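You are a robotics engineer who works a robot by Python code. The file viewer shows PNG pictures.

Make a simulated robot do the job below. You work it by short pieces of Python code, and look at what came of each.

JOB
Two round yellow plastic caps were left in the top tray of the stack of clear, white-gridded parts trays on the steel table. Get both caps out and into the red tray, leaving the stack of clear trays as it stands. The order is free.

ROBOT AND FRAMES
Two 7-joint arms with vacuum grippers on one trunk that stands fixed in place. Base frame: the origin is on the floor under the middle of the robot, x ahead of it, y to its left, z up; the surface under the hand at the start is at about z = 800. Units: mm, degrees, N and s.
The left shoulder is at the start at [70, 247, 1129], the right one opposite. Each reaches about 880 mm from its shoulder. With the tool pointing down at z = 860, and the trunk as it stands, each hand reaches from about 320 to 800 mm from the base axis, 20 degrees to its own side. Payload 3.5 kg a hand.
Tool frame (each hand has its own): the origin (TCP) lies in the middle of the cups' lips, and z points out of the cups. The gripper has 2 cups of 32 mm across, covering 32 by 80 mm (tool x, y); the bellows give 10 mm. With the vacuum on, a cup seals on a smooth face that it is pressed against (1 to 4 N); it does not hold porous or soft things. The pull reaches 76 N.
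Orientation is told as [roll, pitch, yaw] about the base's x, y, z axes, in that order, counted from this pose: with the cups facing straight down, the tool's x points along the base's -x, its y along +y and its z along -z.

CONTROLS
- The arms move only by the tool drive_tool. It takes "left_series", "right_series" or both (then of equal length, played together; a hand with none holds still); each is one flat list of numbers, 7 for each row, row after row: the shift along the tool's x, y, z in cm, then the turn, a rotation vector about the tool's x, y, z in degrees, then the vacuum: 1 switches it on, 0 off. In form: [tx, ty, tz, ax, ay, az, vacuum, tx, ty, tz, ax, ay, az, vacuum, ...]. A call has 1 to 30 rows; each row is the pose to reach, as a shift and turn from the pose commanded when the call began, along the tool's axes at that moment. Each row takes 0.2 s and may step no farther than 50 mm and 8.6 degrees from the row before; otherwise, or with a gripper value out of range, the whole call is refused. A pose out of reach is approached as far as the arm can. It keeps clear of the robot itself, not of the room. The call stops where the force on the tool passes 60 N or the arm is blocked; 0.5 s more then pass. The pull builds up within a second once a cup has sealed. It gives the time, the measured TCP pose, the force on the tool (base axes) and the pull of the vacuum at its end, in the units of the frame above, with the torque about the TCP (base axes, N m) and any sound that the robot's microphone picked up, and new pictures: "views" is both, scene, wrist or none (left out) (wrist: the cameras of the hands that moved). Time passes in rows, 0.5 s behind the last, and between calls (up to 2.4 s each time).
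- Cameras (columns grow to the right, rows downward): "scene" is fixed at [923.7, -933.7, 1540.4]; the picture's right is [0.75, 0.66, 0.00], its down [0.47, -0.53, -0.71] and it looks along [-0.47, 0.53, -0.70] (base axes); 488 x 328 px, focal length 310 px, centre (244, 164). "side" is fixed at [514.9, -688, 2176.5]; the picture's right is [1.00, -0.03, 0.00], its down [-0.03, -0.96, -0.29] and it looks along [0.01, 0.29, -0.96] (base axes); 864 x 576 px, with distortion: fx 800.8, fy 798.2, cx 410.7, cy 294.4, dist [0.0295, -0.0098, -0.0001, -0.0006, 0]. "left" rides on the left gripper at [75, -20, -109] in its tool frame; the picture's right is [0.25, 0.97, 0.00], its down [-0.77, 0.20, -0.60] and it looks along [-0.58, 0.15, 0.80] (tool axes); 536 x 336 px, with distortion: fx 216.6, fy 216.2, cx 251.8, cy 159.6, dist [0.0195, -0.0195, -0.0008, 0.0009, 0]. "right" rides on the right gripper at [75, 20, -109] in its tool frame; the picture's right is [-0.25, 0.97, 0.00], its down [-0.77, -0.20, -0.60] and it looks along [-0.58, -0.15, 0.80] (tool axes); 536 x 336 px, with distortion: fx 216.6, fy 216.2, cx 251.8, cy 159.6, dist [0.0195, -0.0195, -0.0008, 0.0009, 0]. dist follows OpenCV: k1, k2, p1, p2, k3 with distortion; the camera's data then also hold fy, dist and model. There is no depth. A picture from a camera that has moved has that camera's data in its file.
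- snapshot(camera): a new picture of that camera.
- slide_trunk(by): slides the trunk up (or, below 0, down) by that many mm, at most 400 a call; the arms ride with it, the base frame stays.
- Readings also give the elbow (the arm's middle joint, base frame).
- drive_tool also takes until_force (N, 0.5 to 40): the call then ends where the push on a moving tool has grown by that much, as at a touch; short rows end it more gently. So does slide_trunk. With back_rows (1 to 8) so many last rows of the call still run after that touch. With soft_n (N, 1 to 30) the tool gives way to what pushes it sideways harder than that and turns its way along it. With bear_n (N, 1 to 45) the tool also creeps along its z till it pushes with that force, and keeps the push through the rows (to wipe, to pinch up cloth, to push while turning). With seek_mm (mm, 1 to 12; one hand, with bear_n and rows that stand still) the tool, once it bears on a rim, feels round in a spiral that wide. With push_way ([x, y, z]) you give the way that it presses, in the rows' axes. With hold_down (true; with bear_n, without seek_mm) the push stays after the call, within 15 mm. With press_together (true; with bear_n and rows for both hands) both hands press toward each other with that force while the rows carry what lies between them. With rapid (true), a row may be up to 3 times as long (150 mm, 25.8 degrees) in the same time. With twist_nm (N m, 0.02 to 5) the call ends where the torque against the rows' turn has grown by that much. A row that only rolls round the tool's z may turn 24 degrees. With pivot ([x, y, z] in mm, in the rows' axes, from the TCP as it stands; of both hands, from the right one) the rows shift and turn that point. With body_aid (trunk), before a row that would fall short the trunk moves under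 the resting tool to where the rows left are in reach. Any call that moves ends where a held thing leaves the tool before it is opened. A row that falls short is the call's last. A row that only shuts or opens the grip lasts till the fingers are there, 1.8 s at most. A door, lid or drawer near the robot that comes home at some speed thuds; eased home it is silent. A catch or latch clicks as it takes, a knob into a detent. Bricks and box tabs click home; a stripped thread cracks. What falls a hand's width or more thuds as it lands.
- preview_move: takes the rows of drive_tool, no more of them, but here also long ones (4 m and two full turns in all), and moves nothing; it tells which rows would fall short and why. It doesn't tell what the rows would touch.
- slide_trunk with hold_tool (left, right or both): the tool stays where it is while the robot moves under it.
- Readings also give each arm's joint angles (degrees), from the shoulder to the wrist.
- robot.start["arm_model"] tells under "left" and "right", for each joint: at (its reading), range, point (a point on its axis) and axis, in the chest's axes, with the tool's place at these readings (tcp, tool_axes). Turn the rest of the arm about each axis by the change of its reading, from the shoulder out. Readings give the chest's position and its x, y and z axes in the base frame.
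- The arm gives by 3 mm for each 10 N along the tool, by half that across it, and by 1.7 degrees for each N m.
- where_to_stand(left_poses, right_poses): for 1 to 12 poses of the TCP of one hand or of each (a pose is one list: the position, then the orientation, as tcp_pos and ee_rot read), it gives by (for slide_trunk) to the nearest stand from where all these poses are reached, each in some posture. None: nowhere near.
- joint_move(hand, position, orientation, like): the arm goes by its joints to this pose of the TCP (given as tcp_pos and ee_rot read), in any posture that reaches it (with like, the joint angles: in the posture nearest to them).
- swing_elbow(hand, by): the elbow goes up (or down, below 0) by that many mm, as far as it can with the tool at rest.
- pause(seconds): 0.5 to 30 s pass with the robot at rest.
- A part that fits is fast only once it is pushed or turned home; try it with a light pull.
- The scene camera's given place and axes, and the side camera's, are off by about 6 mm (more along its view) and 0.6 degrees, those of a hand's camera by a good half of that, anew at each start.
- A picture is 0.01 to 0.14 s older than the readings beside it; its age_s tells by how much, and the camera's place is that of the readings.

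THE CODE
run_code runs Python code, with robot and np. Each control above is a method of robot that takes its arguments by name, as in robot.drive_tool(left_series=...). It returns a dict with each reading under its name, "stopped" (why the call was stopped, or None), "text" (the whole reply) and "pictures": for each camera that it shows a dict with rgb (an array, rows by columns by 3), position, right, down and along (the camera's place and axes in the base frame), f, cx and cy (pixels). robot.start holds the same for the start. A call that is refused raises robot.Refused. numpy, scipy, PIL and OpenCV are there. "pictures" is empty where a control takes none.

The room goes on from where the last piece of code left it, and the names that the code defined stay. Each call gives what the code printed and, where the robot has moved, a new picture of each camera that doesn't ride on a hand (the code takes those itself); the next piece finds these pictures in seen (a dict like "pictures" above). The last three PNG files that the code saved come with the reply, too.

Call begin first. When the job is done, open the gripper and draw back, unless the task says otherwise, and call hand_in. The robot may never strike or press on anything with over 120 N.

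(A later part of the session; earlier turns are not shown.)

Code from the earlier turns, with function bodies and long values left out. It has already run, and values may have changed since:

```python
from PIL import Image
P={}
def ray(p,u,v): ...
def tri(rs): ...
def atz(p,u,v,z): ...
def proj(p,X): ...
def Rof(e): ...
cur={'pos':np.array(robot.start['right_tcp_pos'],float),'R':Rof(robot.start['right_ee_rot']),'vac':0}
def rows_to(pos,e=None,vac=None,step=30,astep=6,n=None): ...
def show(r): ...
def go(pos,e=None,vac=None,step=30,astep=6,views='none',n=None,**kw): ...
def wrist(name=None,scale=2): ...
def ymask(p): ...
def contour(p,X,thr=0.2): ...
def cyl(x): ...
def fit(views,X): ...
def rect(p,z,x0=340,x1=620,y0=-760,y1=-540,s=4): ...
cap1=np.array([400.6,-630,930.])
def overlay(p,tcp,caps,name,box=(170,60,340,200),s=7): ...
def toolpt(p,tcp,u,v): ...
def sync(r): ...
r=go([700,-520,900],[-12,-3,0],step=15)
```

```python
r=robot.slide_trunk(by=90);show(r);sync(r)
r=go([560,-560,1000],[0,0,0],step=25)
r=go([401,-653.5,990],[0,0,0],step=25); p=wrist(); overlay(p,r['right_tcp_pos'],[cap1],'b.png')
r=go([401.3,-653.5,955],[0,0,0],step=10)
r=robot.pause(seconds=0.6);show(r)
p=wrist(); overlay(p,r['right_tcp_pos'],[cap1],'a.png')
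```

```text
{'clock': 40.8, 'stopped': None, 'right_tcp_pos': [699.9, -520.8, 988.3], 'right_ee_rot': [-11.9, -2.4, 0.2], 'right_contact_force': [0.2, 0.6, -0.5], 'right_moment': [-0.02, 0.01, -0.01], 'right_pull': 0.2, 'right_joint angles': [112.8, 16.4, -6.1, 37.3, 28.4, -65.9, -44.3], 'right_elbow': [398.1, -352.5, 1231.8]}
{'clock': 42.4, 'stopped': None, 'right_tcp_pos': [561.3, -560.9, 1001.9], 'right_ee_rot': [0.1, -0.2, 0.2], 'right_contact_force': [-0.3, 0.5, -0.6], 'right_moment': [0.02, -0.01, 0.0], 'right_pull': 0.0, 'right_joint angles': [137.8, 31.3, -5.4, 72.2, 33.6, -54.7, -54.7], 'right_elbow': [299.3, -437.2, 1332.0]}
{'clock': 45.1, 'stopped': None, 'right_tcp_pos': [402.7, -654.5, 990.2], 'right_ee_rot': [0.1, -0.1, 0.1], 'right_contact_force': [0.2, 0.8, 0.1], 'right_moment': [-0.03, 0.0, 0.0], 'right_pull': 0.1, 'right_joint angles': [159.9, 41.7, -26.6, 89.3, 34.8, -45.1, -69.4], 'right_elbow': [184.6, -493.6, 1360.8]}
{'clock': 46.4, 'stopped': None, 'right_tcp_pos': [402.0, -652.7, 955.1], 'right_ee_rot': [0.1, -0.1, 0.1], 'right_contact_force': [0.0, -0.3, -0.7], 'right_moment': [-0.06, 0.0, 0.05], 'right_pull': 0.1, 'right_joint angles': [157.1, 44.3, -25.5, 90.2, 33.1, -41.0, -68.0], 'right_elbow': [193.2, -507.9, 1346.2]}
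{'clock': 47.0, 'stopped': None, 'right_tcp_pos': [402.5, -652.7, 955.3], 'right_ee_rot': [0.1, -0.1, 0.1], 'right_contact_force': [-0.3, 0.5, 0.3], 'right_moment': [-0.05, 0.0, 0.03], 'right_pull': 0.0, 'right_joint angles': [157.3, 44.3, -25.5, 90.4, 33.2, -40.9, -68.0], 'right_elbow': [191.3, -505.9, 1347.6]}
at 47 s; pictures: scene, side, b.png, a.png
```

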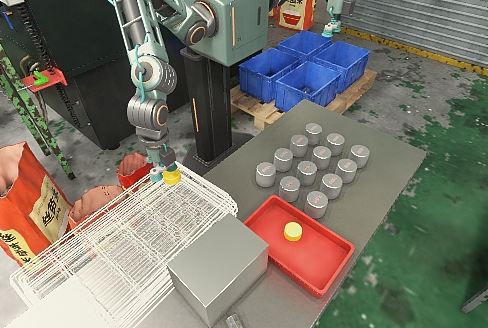

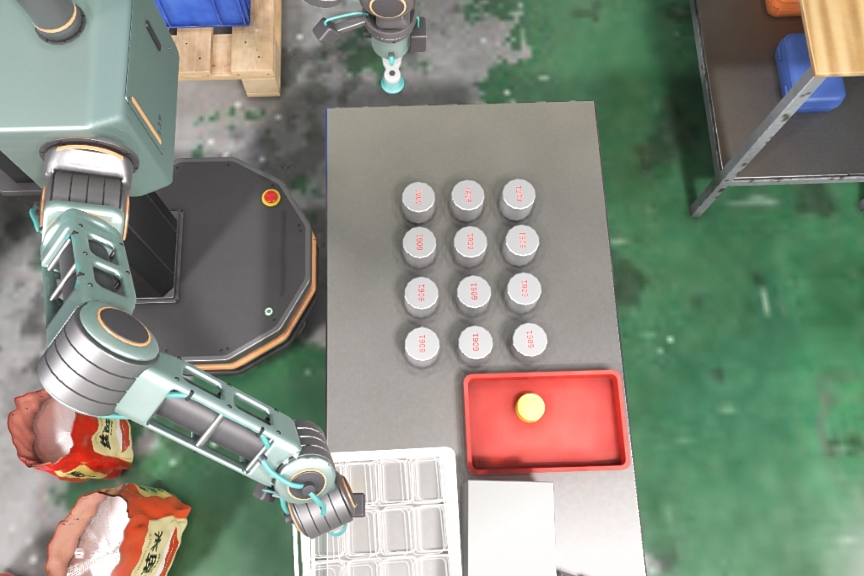

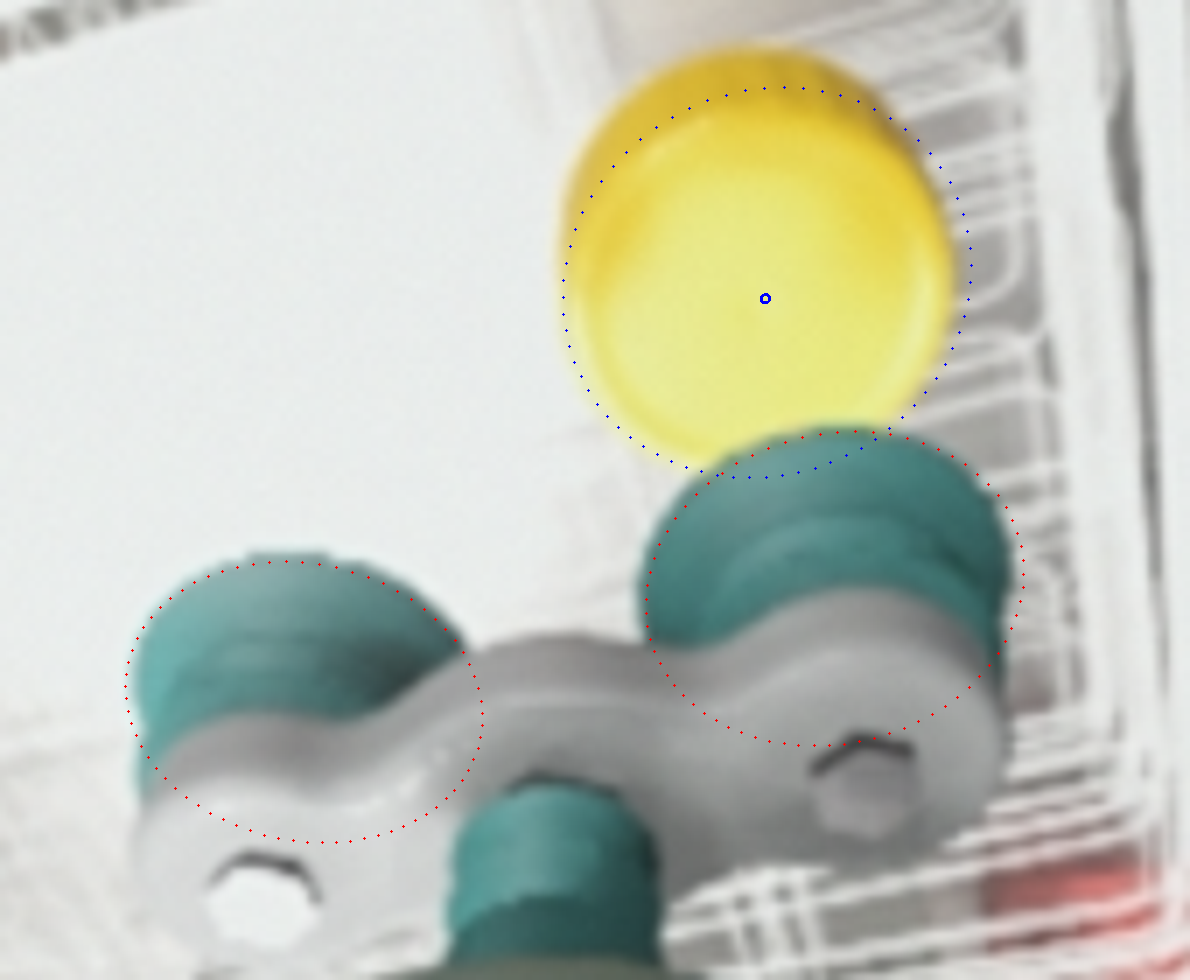

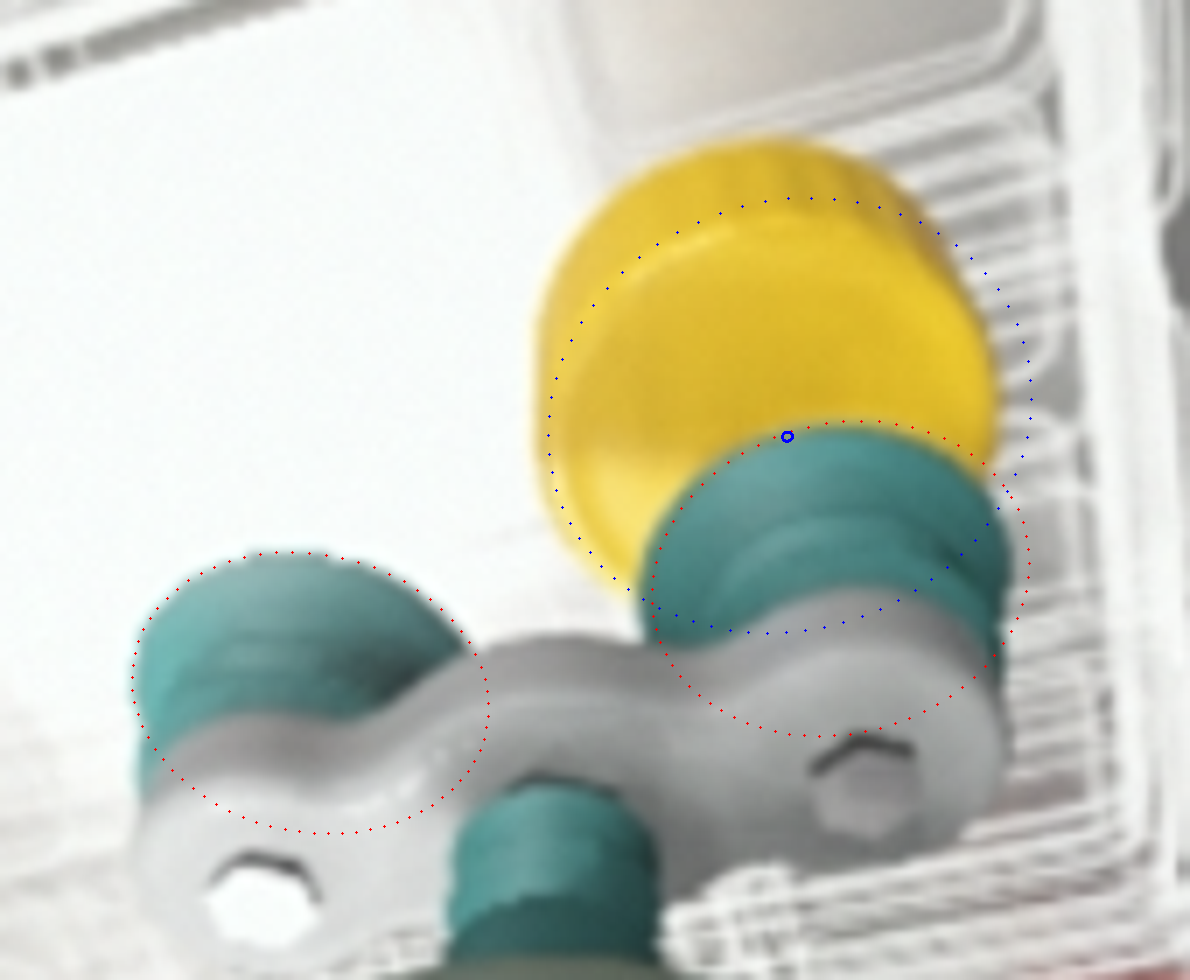

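```python
go([401.3,-655,939],[0,0,0],step=8)
r=go([401.3,-655,925],[0,0,0],step=1.5,until_force=3)
r=robot.pause(seconds=0.6);show(r);print(r['right_mean force']);sync(r)
wrist('a.png')
if 926<r['right_tcp_pos'][2]<932 and r['right_mean force'][2]>1:
    rows=[]
    for a in [2,4,6,8,10,11,12,12,12]: rows+=[0,0,0,a,0,0,1]
    r=robot.drive_tool(right_series=rows,pivot=[0,11.7,-3.4],until_force=6,views='none');show(r);cur['vac']=1
    r=robot.pause(seconds=0.8);show(r);print(r['right_mean force']);sync(r)
    wrist('b.png')
```

```text
{'clock': 48.0, 'stopped': None, 'right_tcp_pos': [402.9, -654.9, 940.7], 'right_ee_rot': [0.1, -0.1, 0.1], 'right_contact_force': [-0.5, 0.0, -0.4], 'right_moment': [-0.02, -0.03, 0.03], 'right_pull': 0.2, 'right_joint angles': [155.7, 45.4, -25.1, 90.2, 32.3, -39.5, -67.7], 'right_elbow': [194.9, -509.8, 1336.3]}
{'clock': 50.3, 'stopped': None, 'right_tcp_pos': [401.0, -655.2, 927.4], 'right_ee_rot': [0.1, -0.1, 0.1], 'right_contact_force': [-1.0, -0.7, 2.9], 'right_moment': [0.03, -0.01, 0.02], 'right_pull': 0.1, 'right_joint angles': [154.2, 46.5, -24.7, 90.1, 31.5, -38.2, -67.5], 'right_elbow': [198.6, -517.1, 1328.6]}
{'clock': 50.9, 'stopped': None, 'right_tcp_pos': [401.2, -655.1, 927.4], 'right_ee_rot': [0.1, -0.1, 0.1], 'right_contact_force': [0.6, -0.5, 3.2], 'right_moment': [0.02, 0.0, -0.02], 'right_pull': 0.1, 'right_joint angles': [154.2, 46.5, -24.7, 90.1, 31.5, -38.2, -67.5], 'right_elbow': [198.6, -517.1, 1328.6]}
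[0.02, -0.03, 2.71]
{'clock': 52.9, 'stopped': None, 'right_tcp_pos': [401.0, -654.5, 929.7], 'right_ee_rot': [-10.3, -0.4, 0.1], 'right_contact_force': [0.3, 0.7, 2.9], 'right_moment': [1.07, -0.06, 0.04], 'right_pull': 37.7, 'right_joint angles': [154.5, 42.9, -24.6, 96.8, 32.8, -26.1, -63.7], 'right_elbow': [205.8, -497.5, 1344.3]}
{'clock': 53.7, 'stopped': None, 'right_tcp_pos': [401.1, -654.5, 929.7], 'right_ee_rot': [-10.3, -0.4, 0.1], 'right_contact_force': [0.1, 0.6, 2.6], 'right_moment': [1.05, -0.04, 0.08], 'right_pull': 37.5, 'right_joint angles': [154.5, 42.9, -24.6, 96.8, 32.8, -26.1, -63.7], 'right_elbow': [205.8, -497.5, 1344.3]}
[-0.13, 0.37, 2.74]
at 54 s; pictures: scene, side, a.png, b.png
```

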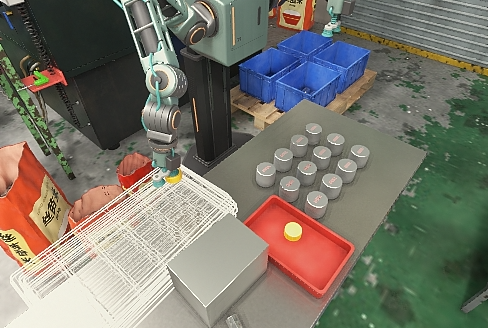

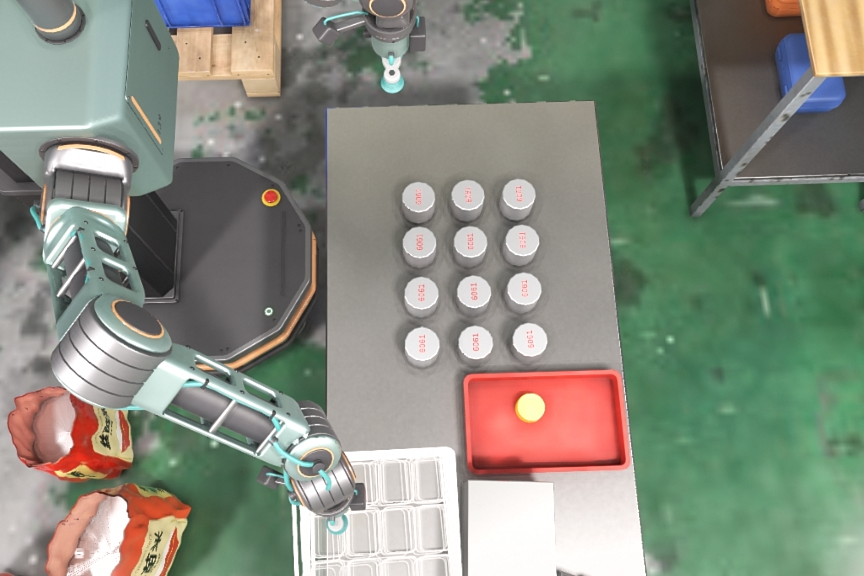

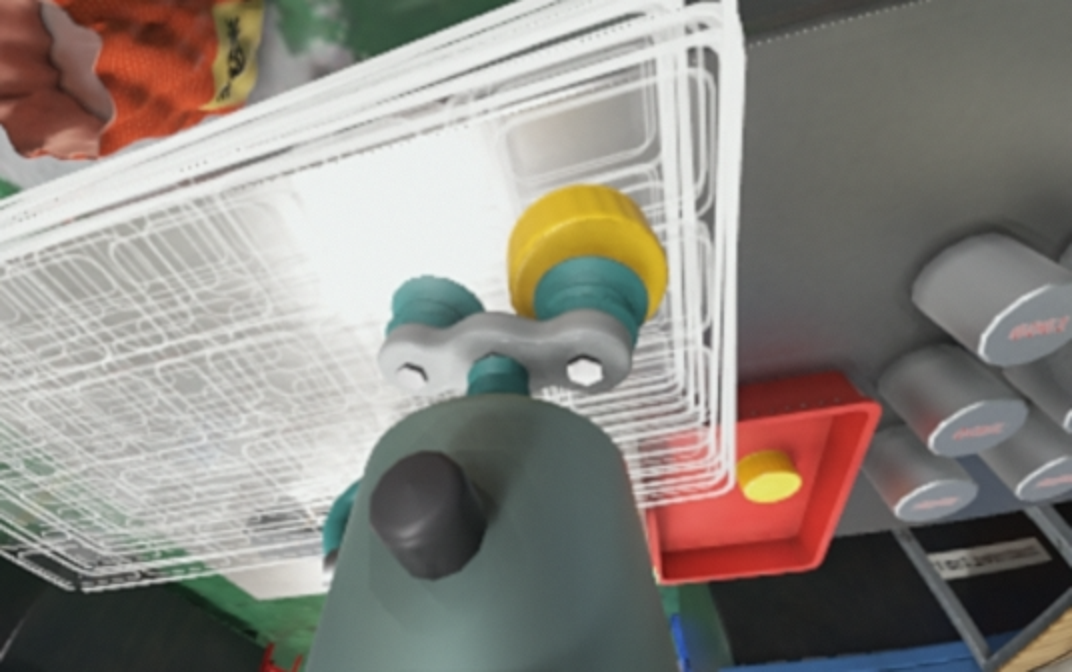

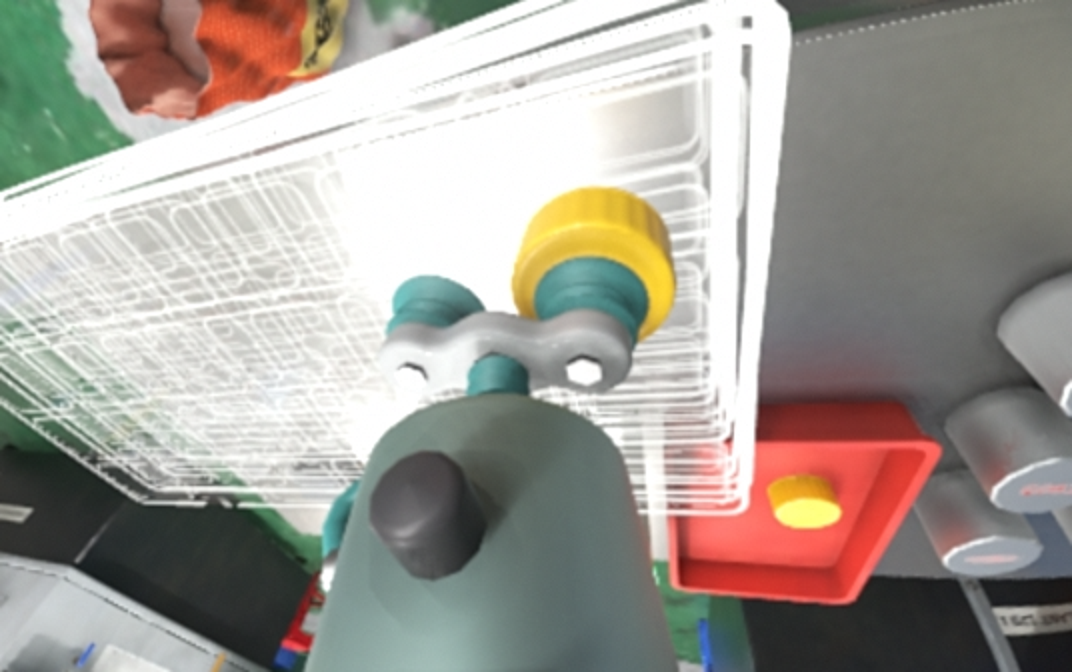

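```python
p0=cur['pos'].copy()
r=go(p0+[0,0,15],step=3)
r=robot.pause(seconds=0.6);show(r);print(r['right_mean force']);sync(r)
if r['right_pull']>20 and r['right_mean force'][2]>-1.5:
    r=go(p0+[0,0,65],step=10); wrist('a.png'); sync(r)
    r=go([540,-540,995],[-12,0,0],step=20)
    r=go([660,-533,975],[-12,0,0],step=20)
    r=go([660,-533,900],[-12,0,0],step=12,until_force=6)
    wrist('b.png')
```

```text
{'clock': 55.2, 'stopped': None, 'right_tcp_pos': [401.5, -654.7, 942.2], 'right_ee_rot': [-11.7, -0.4, 0.0], 'right_contact_force': [0.5, -0.1, 0.3], 'right_moment': [1.02, -0.04, 0.09], 'right_pull': 38.2, 'right_joint angles': [155.8, 41.2, -25.1, 97.8, 33.6, -26.0, -63.1], 'right_elbow': [202.1, -492.5, 1356.0]}
{'clock': 55.8, 'stopped': None, 'right_tcp_pos': [401.7, -654.3, 942.3], 'right_ee_rot': [-11.8, -0.5, -0.1], 'right_contact_force': [0.8, -0.1, 0.1], 'right_moment': [1.05, -0.03, 0.1], 'right_pull': 37.5, 'right_joint angles': [155.8, 41.1, -25.0, 98.0, 33.6, -25.8, -63.0], 'right_elbow': [201.1, -490.4, 1358.1]}
[-0.43, -0.2, 0.1]
{'clock': 58.1, 'stopped': None, 'right_tcp_pos': [403.8, -654.2, 995.0], 'right_ee_rot': [-11.8, -0.5, -0.1], 'right_contact_force': [0.0, 0.8, 0.1], 'right_moment': [1.02, -0.05, 0.06], 'right_pull': 37.4, 'right_joint angles': [160.7, 37.9, -25.5, 96.5, 37.4, -31.8, -65.7], 'right_elbow': [186.2, -476.4, 1377.7]}
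{'clock': 60.3, 'stopped': None, 'right_tcp_pos': [539.0, -540.0, 994.3], 'right_ee_rot': [-12.3, -0.1, 0.1], 'right_contact_force': [0.3, 0.0, -0.5], 'right_moment': [1.03, -0.06, 0.08], 'right_pull': 37.5, 'right_joint angles': [142.7, 26.8, -5.4, 87.3, 38.1, -38.7, -49.6], 'right_elbow': [289.6, -410.1, 1363.3]}
{'clock': 62.5, 'stopped': None, 'right_tcp_pos': [658.0, -532.7, 974.1], 'right_ee_rot': [-12.3, 0.4, 0.2], 'right_contact_force': [-0.1, -0.2, 0.2], 'right_moment': [1.05, -0.04, 0.05], 'right_pull': 37.8, 'right_joint angles': [119.3, 19.0, -4.0, 51.7, 33.5, -57.6, -48.8], 'right_elbow': [381.3, -364.1, 1265.6]}
{'clock': 66.0, 'stopped': None, 'right_tcp_pos': [657.3, -532.6, 899.8], 'right_ee_rot': [-12.3, 0.2, 0.2], 'right_contact_force': [-0.2, 0.0, 0.2], 'right_moment': [1.07, -0.05, 0.04], 'right_pull': 38.4, 'right_joint angles': [112.9, 21.0, -0.6, 52.8, 30.8, -50.4, -45.5], 'right_elbow': [388.9, -375.9, 1229.7]}
at 66 s; pictures: scene, side, a.png, b.png
```

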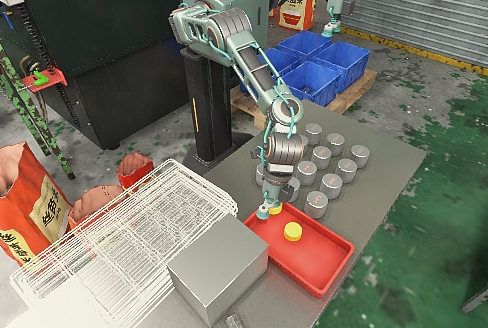

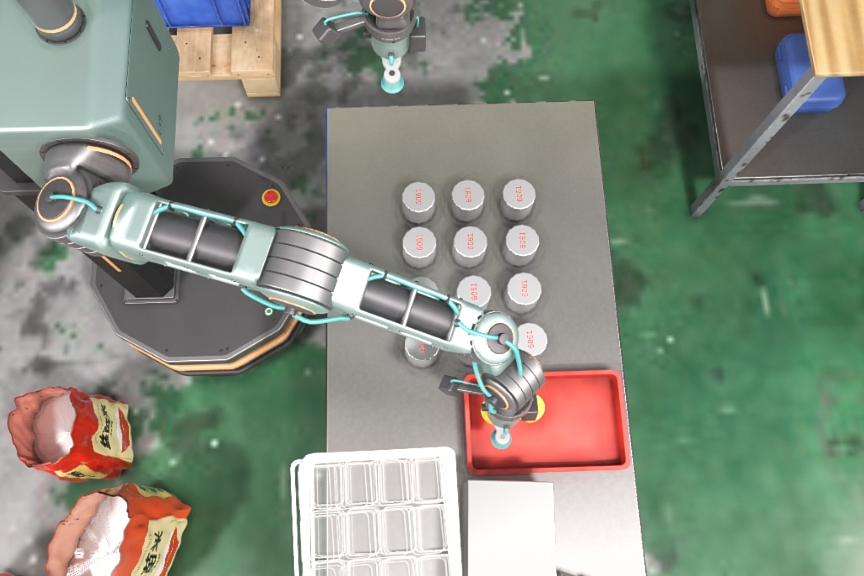

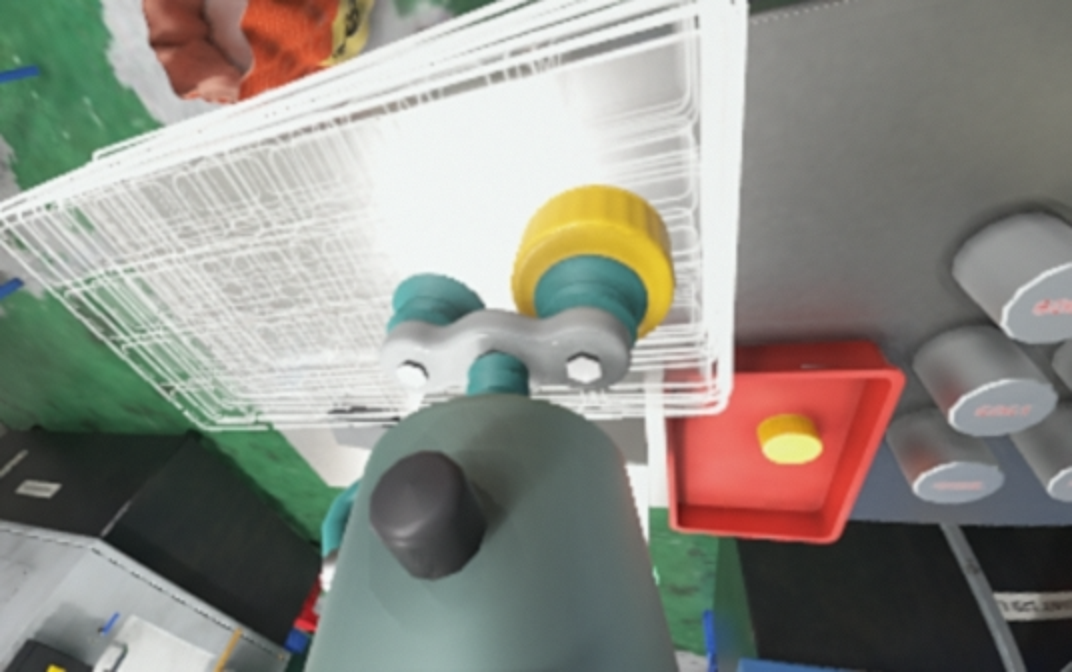

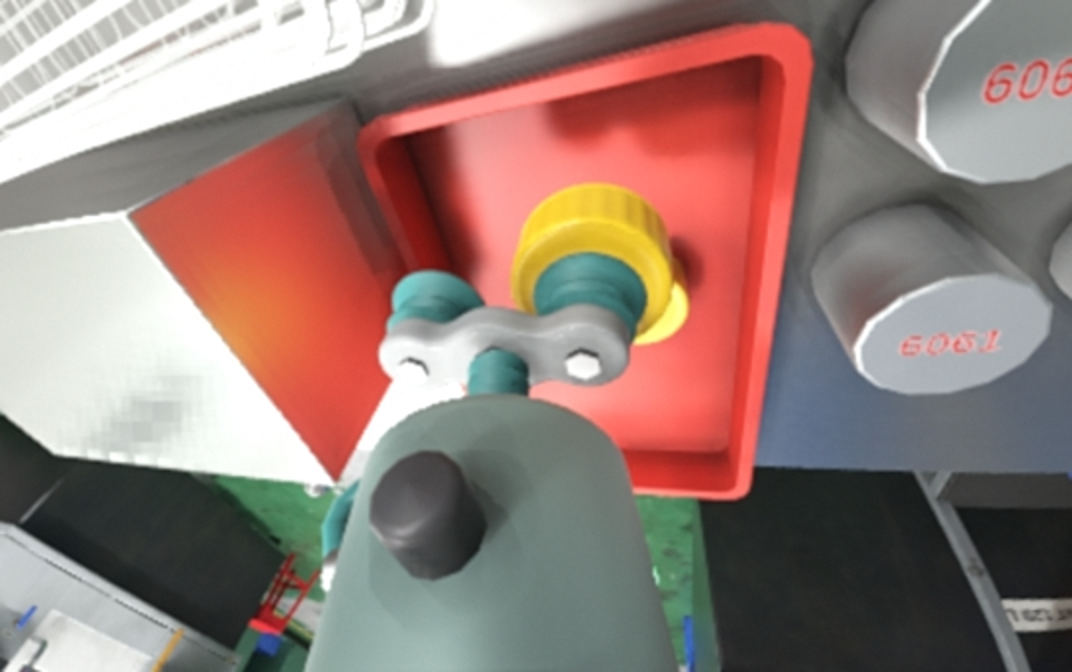

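```python
sync(r)
r=go([660,-535,836],[-12,0,0],step=8,until_force=5)
if not r['stopped']:
    r=go([660,-535,818],[-12,0,0],step=1.2,until_force=3.5)
r=robot.pause(seconds=0.6);show(r);print(r['right_mean force']);sync(r)
wrist('a.png');
```

```text
{'clock': 69.2, 'stopped': None, 'right_tcp_pos': [659.7, -536.8, 833.6], 'right_ee_rot': [-12.0, -0.1, -0.1], 'right_contact_force': [0.2, -0.3, -0.6], 'right_moment': [1.03, 0.0, 0.05], 'right_pull': 37.7, 'right_joint angles': [104.3, 22.1, 1.5, 47.5, 27.3, -48.0, -42.9], 'right_elbow': [399.4, -379.4, 1181.3]}
clock: 72.2
left_tcp_pos: [503.1, -49.5, 1163.1]
left_ee_rot: [0.0, 0.0, 0.1]
left_contact_force: [0.5, -0.6, 0.1]
left_moment: [0.0, 0.02, 0.02]
left_pull: 0.2
left_joint angles: [149.0, -12.5, 48.1, 74.3, 47.4, -69.5, 2.0]
left_elbow: [263.3, 147.4, 1414.7]
right_tcp_pos: [659.3, -536.7, 825.5]
right_ee_rot: [-11.9, -0.1, -0.1]
right_contact_force: [0.4, 0.4, -0.4]
right_moment: [1.04, -0.05, 0.04]
right_pull: 37.9
right_joint angles: [103.1, 22.0, 1.8, 47.0, 26.8, -47.5, -42.3]
right_elbow: [398.8, -378.7, 1171.2]
right joints allow a turn about the tool's z of: [250.0, -210.0]
trunk travel left (down, up): [-625.0, 215.0]
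chest position: [0.2, 0.1, 1129.0]
chest axes: [[1.0, 0.0, 0.0], [0.0, 1.0, -0.0001], [0.0, 0.0001, 1.0]]
stopped in row 12 (right hand): the force on the tool changed by as much as was asked; the commanded pose now lies on the row's line, as far along as the tool got
{'clock': 72.8, 'stopped': None, 'right_tcp_pos': [659.3, -536.7, 825.5], 'right_ee_rot': [-11.9, -0.1, -0.1], 'right_contact_force': [-0.1, 0.4, 0.3], 'right_moment': [1.05, -0.06, 0.08], 'right_pull': 37.5, 'right_joint angles': [103.1, 22.0, 1.8, 47.0, 26.8, -47.5, -42.3], 'right_elbow': [398.8, -378.7, 1171.2]}
[-0.62, 0.03, 0.45]
at 73 s; pictures: scene, side, a.png
```

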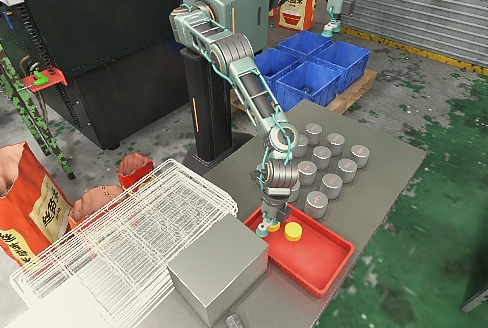

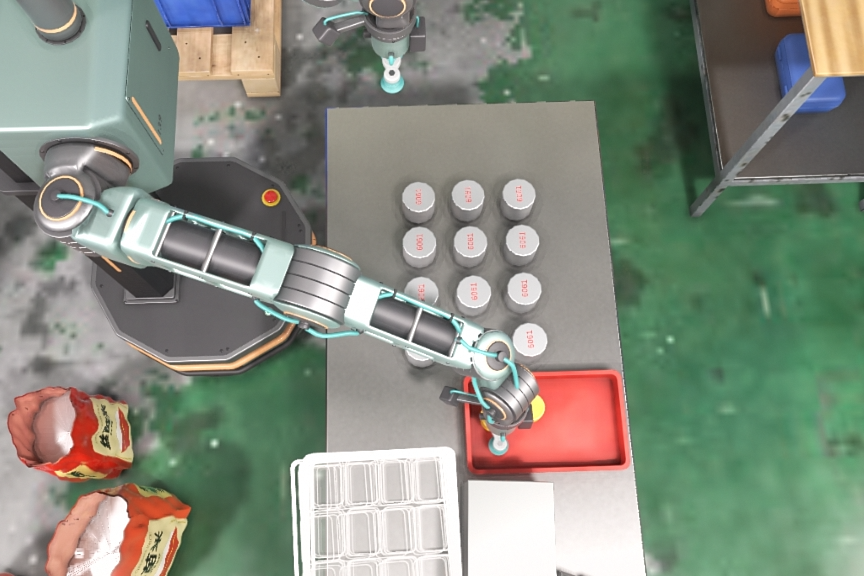

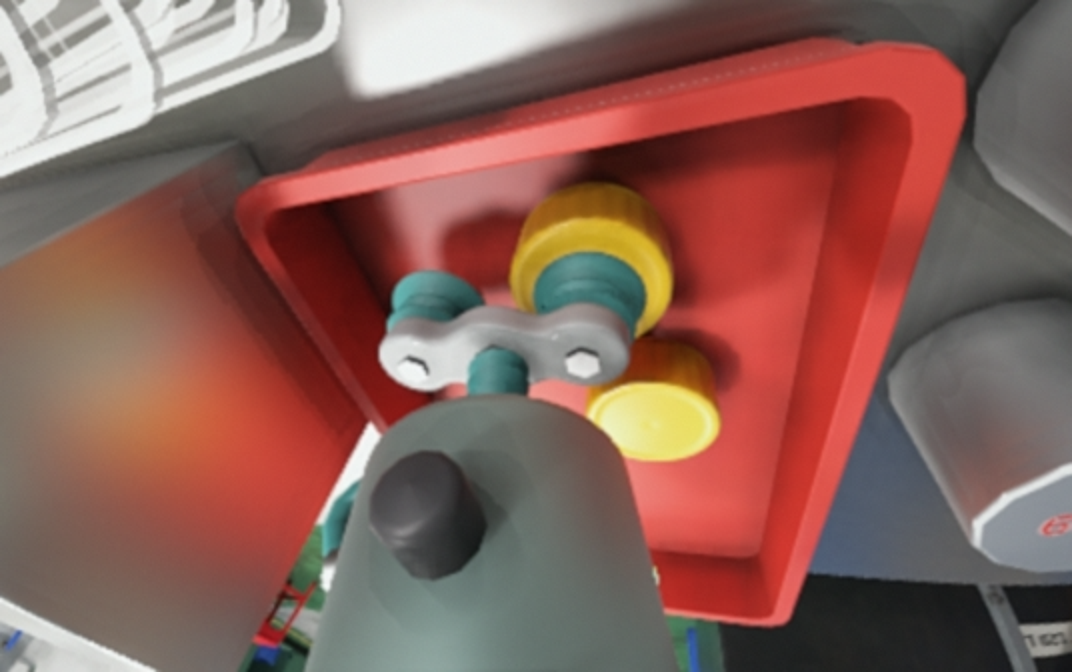

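```python
r=robot.drive_tool(right_series=[0,0,0,0,0,0,0]*5,views='none');cur['vac']=0;show(r)
r=go(cur['pos']+[0,0,15],step=3)
r=go([655,-530,980],[-12,0,0],step=20); wrist('a.png')
r=go([438.3,-459.2,1084.8],[0,0,0],step=25)
r=robot.pause(seconds=2);show(r)
p=wrist()
Image.fromarray(np.vstack([P['right']['rgb'],p['rgb']])).resize((1072,1344),Image.BICUBIC).save('b.png')
s=robot.snapshot(camera='side')['pictures']['side']
Image.fromarray(np.hstack([P['side']['rgb'][160:576,270:660],s['rgb'][160:576,270:660]])).resize((1560,832),Image.BICUBIC).save('c.png')
```

```text
{'clock': 74.2, 'stopped': None, 'right_tcp_pos': [662.0, -537.0, 824.8], 'right_ee_rot': [-11.9, -0.1, -0.1], 'right_contact_force': [-0.4, 0.2, 0.2], 'right_moment': [0.01, -0.01, -0.02], 'right_pull': 0.1, 'right_joint angles': [102.9, 21.9, 1.7, 46.5, 26.7, -47.8, -42.3], 'right_elbow': [401.2, -382.3, 1172.0]}
{'clock': 75.9, 'stopped': None, 'right_tcp_pos': [661.1, -536.1, 838.9], 'right_ee_rot': [-11.9, -0.1, -0.1], 'right_contact_force': [-0.3, 0.9, -0.5], 'right_moment': [-0.01, -0.01, 0.02], 'right_pull': 0.0, 'right_joint angles': [105.0, 21.8, 1.2, 48.1, 27.2, -48.1, -42.6], 'right_elbow': [398.6, -374.8, 1186.2]}
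{'clock': 77.8, 'stopped': None, 'right_tcp_pos': [656.4, -529.3, 980.9], 'right_ee_rot': [-11.9, -0.1, -0.1], 'right_contact_force': [0.4, 0.0, -0.8], 'right_moment': [-0.02, 0.01, 0.01], 'right_pull': 0.1, 'right_joint angles': [121.0, 18.6, -5.3, 54.2, 30.8, -57.3, -46.0], 'right_elbow': [375.5, -361.9, 1274.9]}
{'clock': 81.2, 'stopped': None, 'right_tcp_pos': [438.7, -457.7, 1083.7], 'right_ee_rot': [0.1, 0.3, -0.3], 'right_contact_force': [0.2, -0.2, 0.0], 'right_moment': [0.0, 0.02, -0.01], 'right_pull': 0.1, 'right_joint angles': [168.4, 27.5, -6.2, 108.0, 40.5, -48.7, -45.1], 'right_elbow': [165.0, -415.1, 1431.9]}
{'clock': 83.2, 'stopped': None, 'right_tcp_pos': [438.4, -457.4, 1084.2], 'right_ee_rot': [0.1, 0.3, -0.3], 'right_contact_force': [0.2, 0.1, 0.1], 'right_moment': [-0.02, 0.01, 0.0], 'right_pull': 0.1, 'right_joint angles': [168.5, 27.5, -6.2, 108.0, 40.5, -48.7, -45.1], 'right_elbow': [162.9, -413.2, 1433.1]}
at 83 s; pictures: scene, side, a.png, b.png, c.png
```

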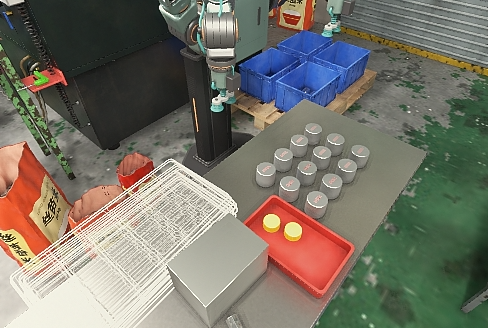

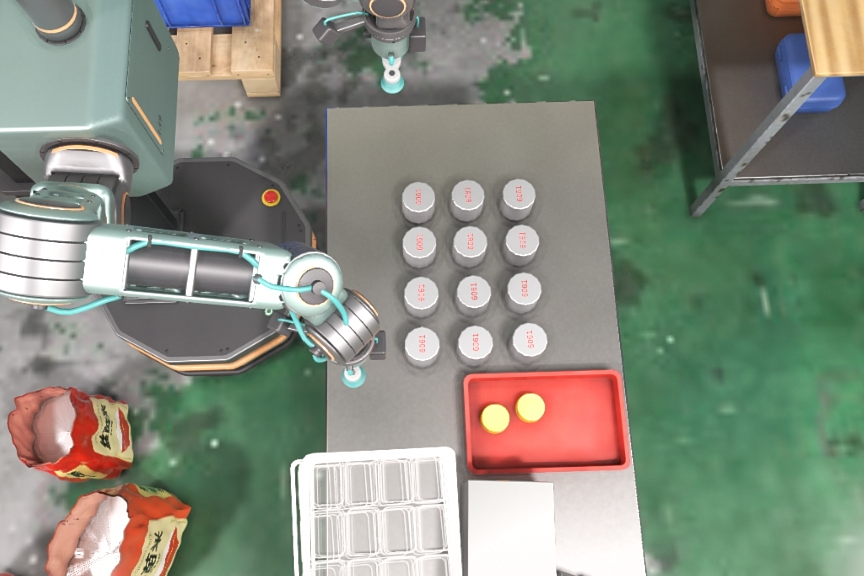

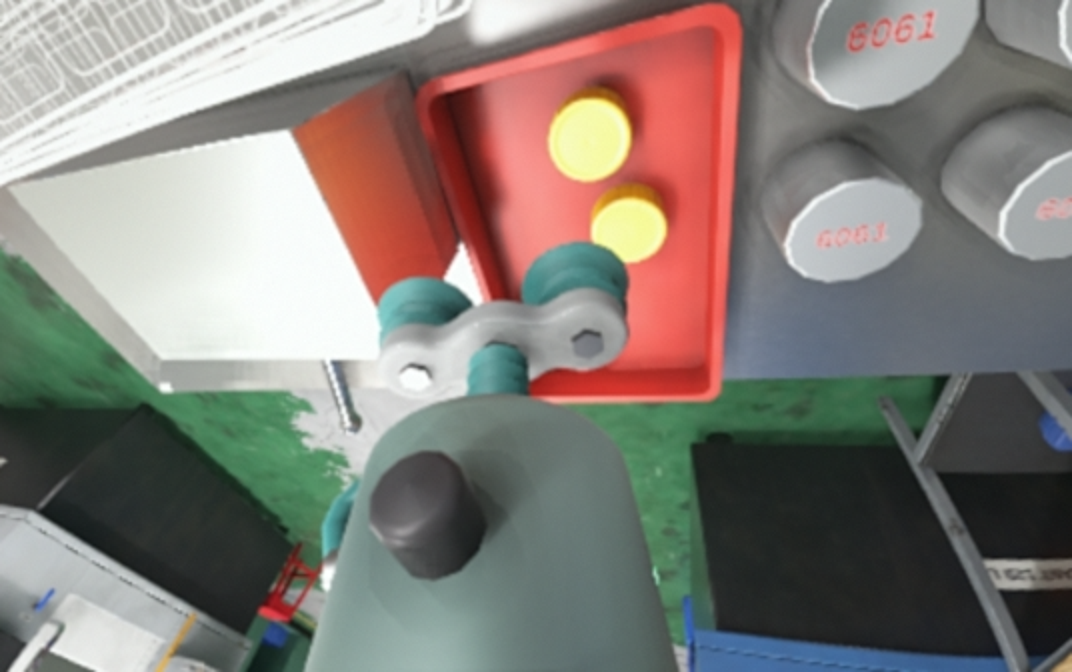

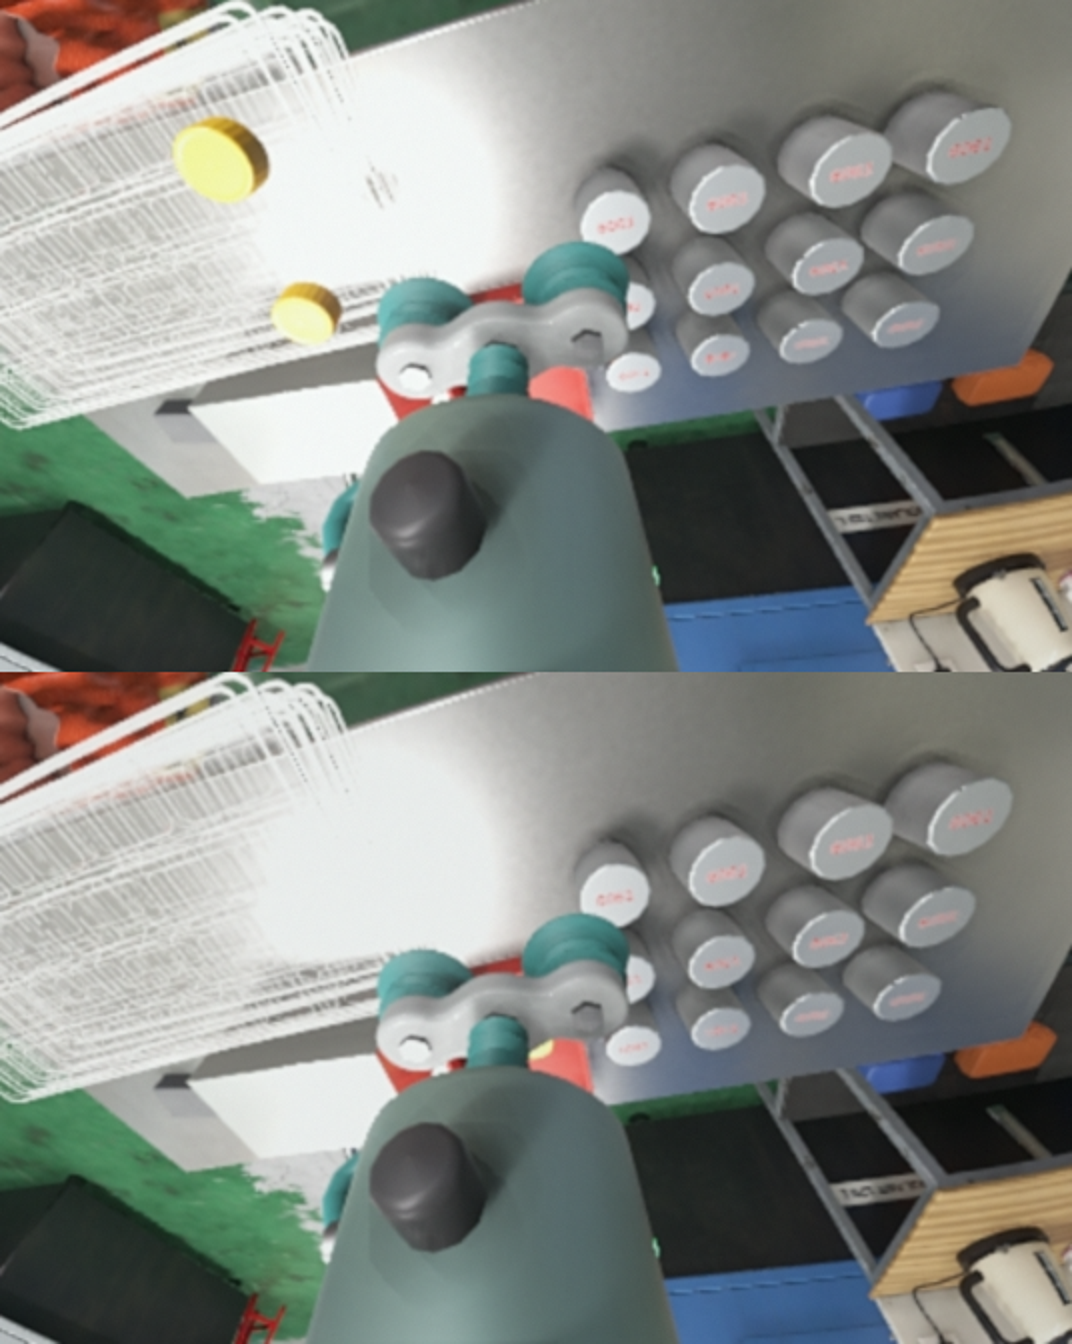

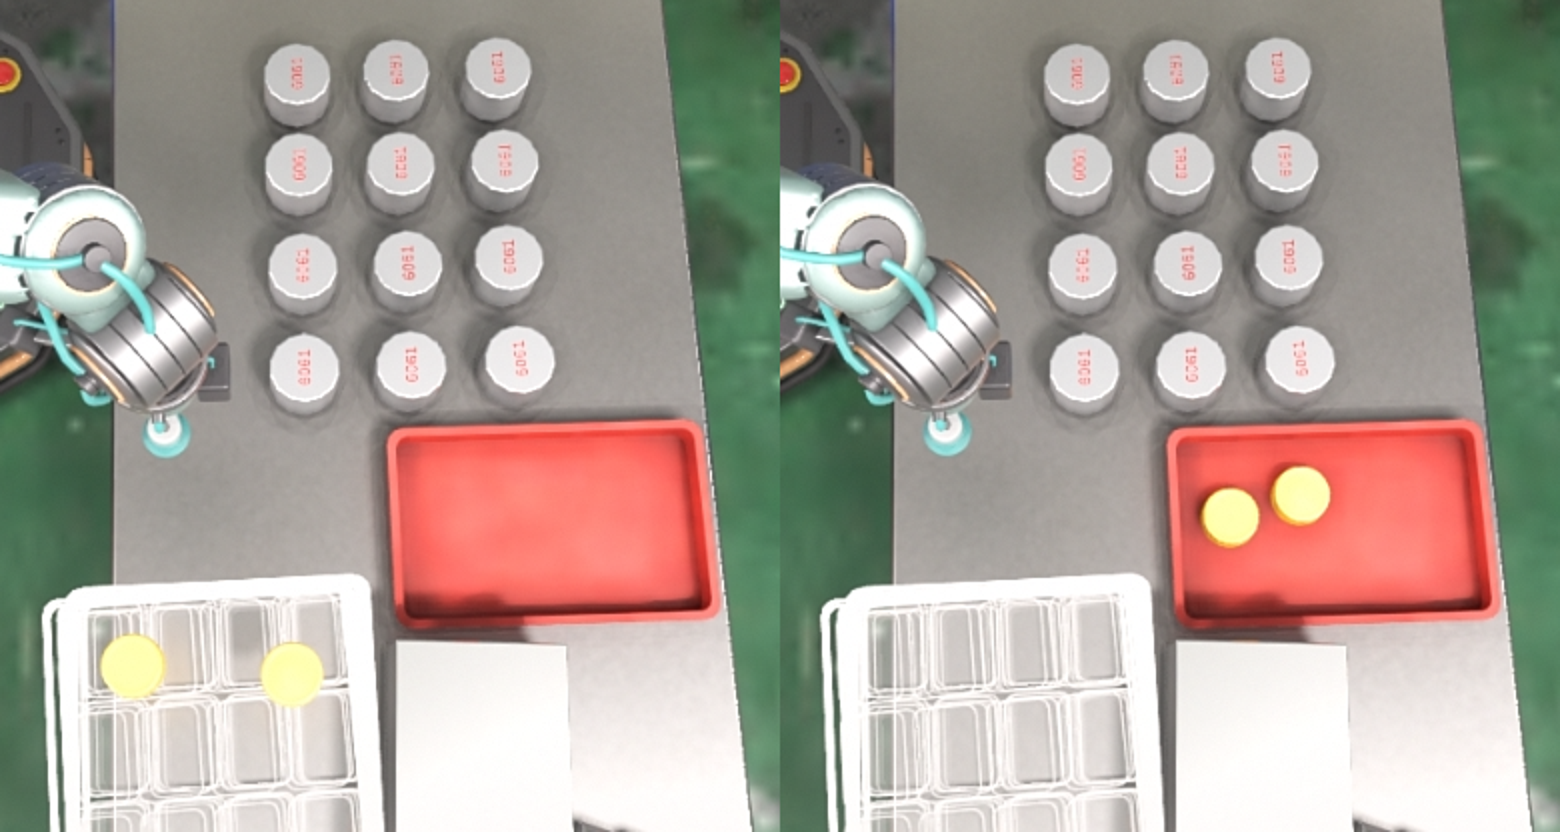

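```python
a=P['side']['rgb'].astype(int);b=s['rgb'].astype(int)
for v in (470,520,570):
    f=lambda im:[int(u)+280 for u in np.where(im[v,280:466].min(1)>200)[0][[0,-1]]]
    print('row',v,f(a),f(b))
for u in (298,320,380,440):
    f=lambda im:int(np.where(im[435:480,u].min(1)>215)[0][0])+435
    print('col',u,f(a),f(b))
sc=robot.snapshot(camera='scene')['pictures']['scene']['rgb']
Image.fromarray(np.hstack([P['scene']['rgb'][140:,0:260],sc[140:,0:260]])).resize((1560,564),Image.BICUBIC).save('a.png')
Image.fromarray(np.hstack([P['side']['rgb'][435:,280:470],s['rgb'][435:,280:470]])).resize((1520,564),Image.BICUBIC).save('b.png')
```

```text
row 470 [291, 455] [290, 455]
row 520 [293, 458] [293, 458]
row 570 [295, 461] [294, 461]
col 298 460 460
col 320 453 453
col 380 450 450
col 440 447 447
at 83 s; pictures: a.png, b.png
```

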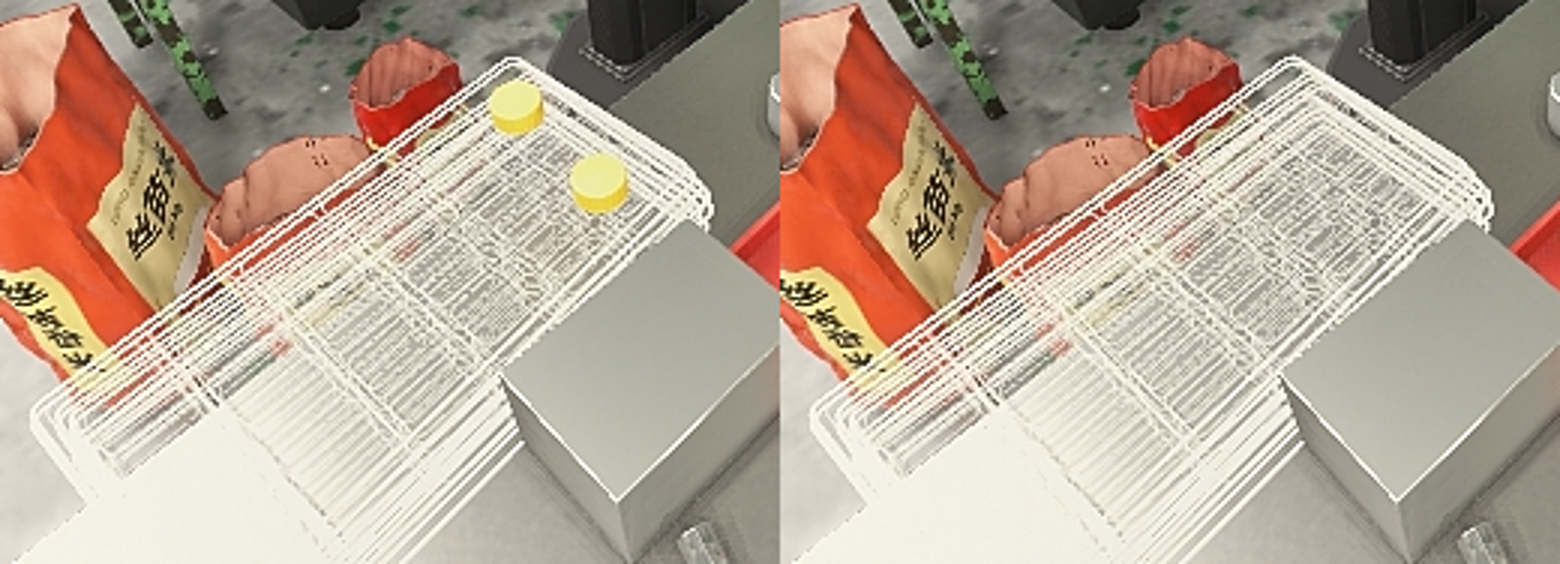

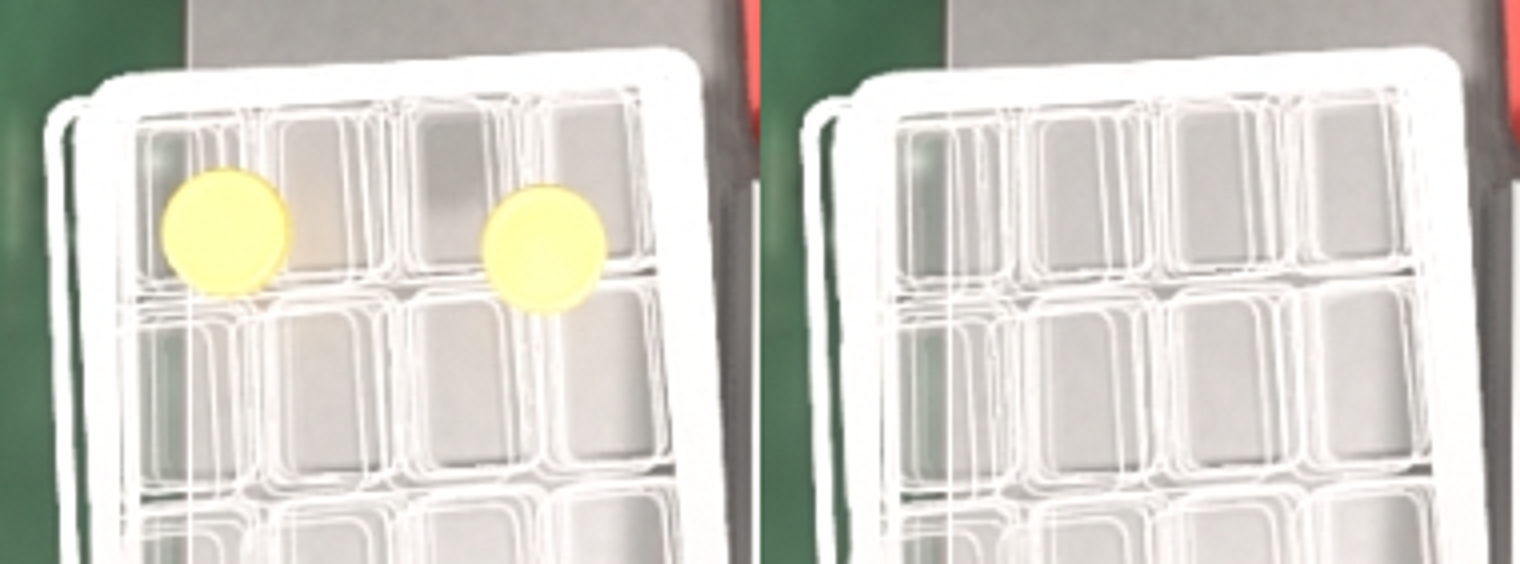

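Request:
hand_in()

```text
Handed in.
```

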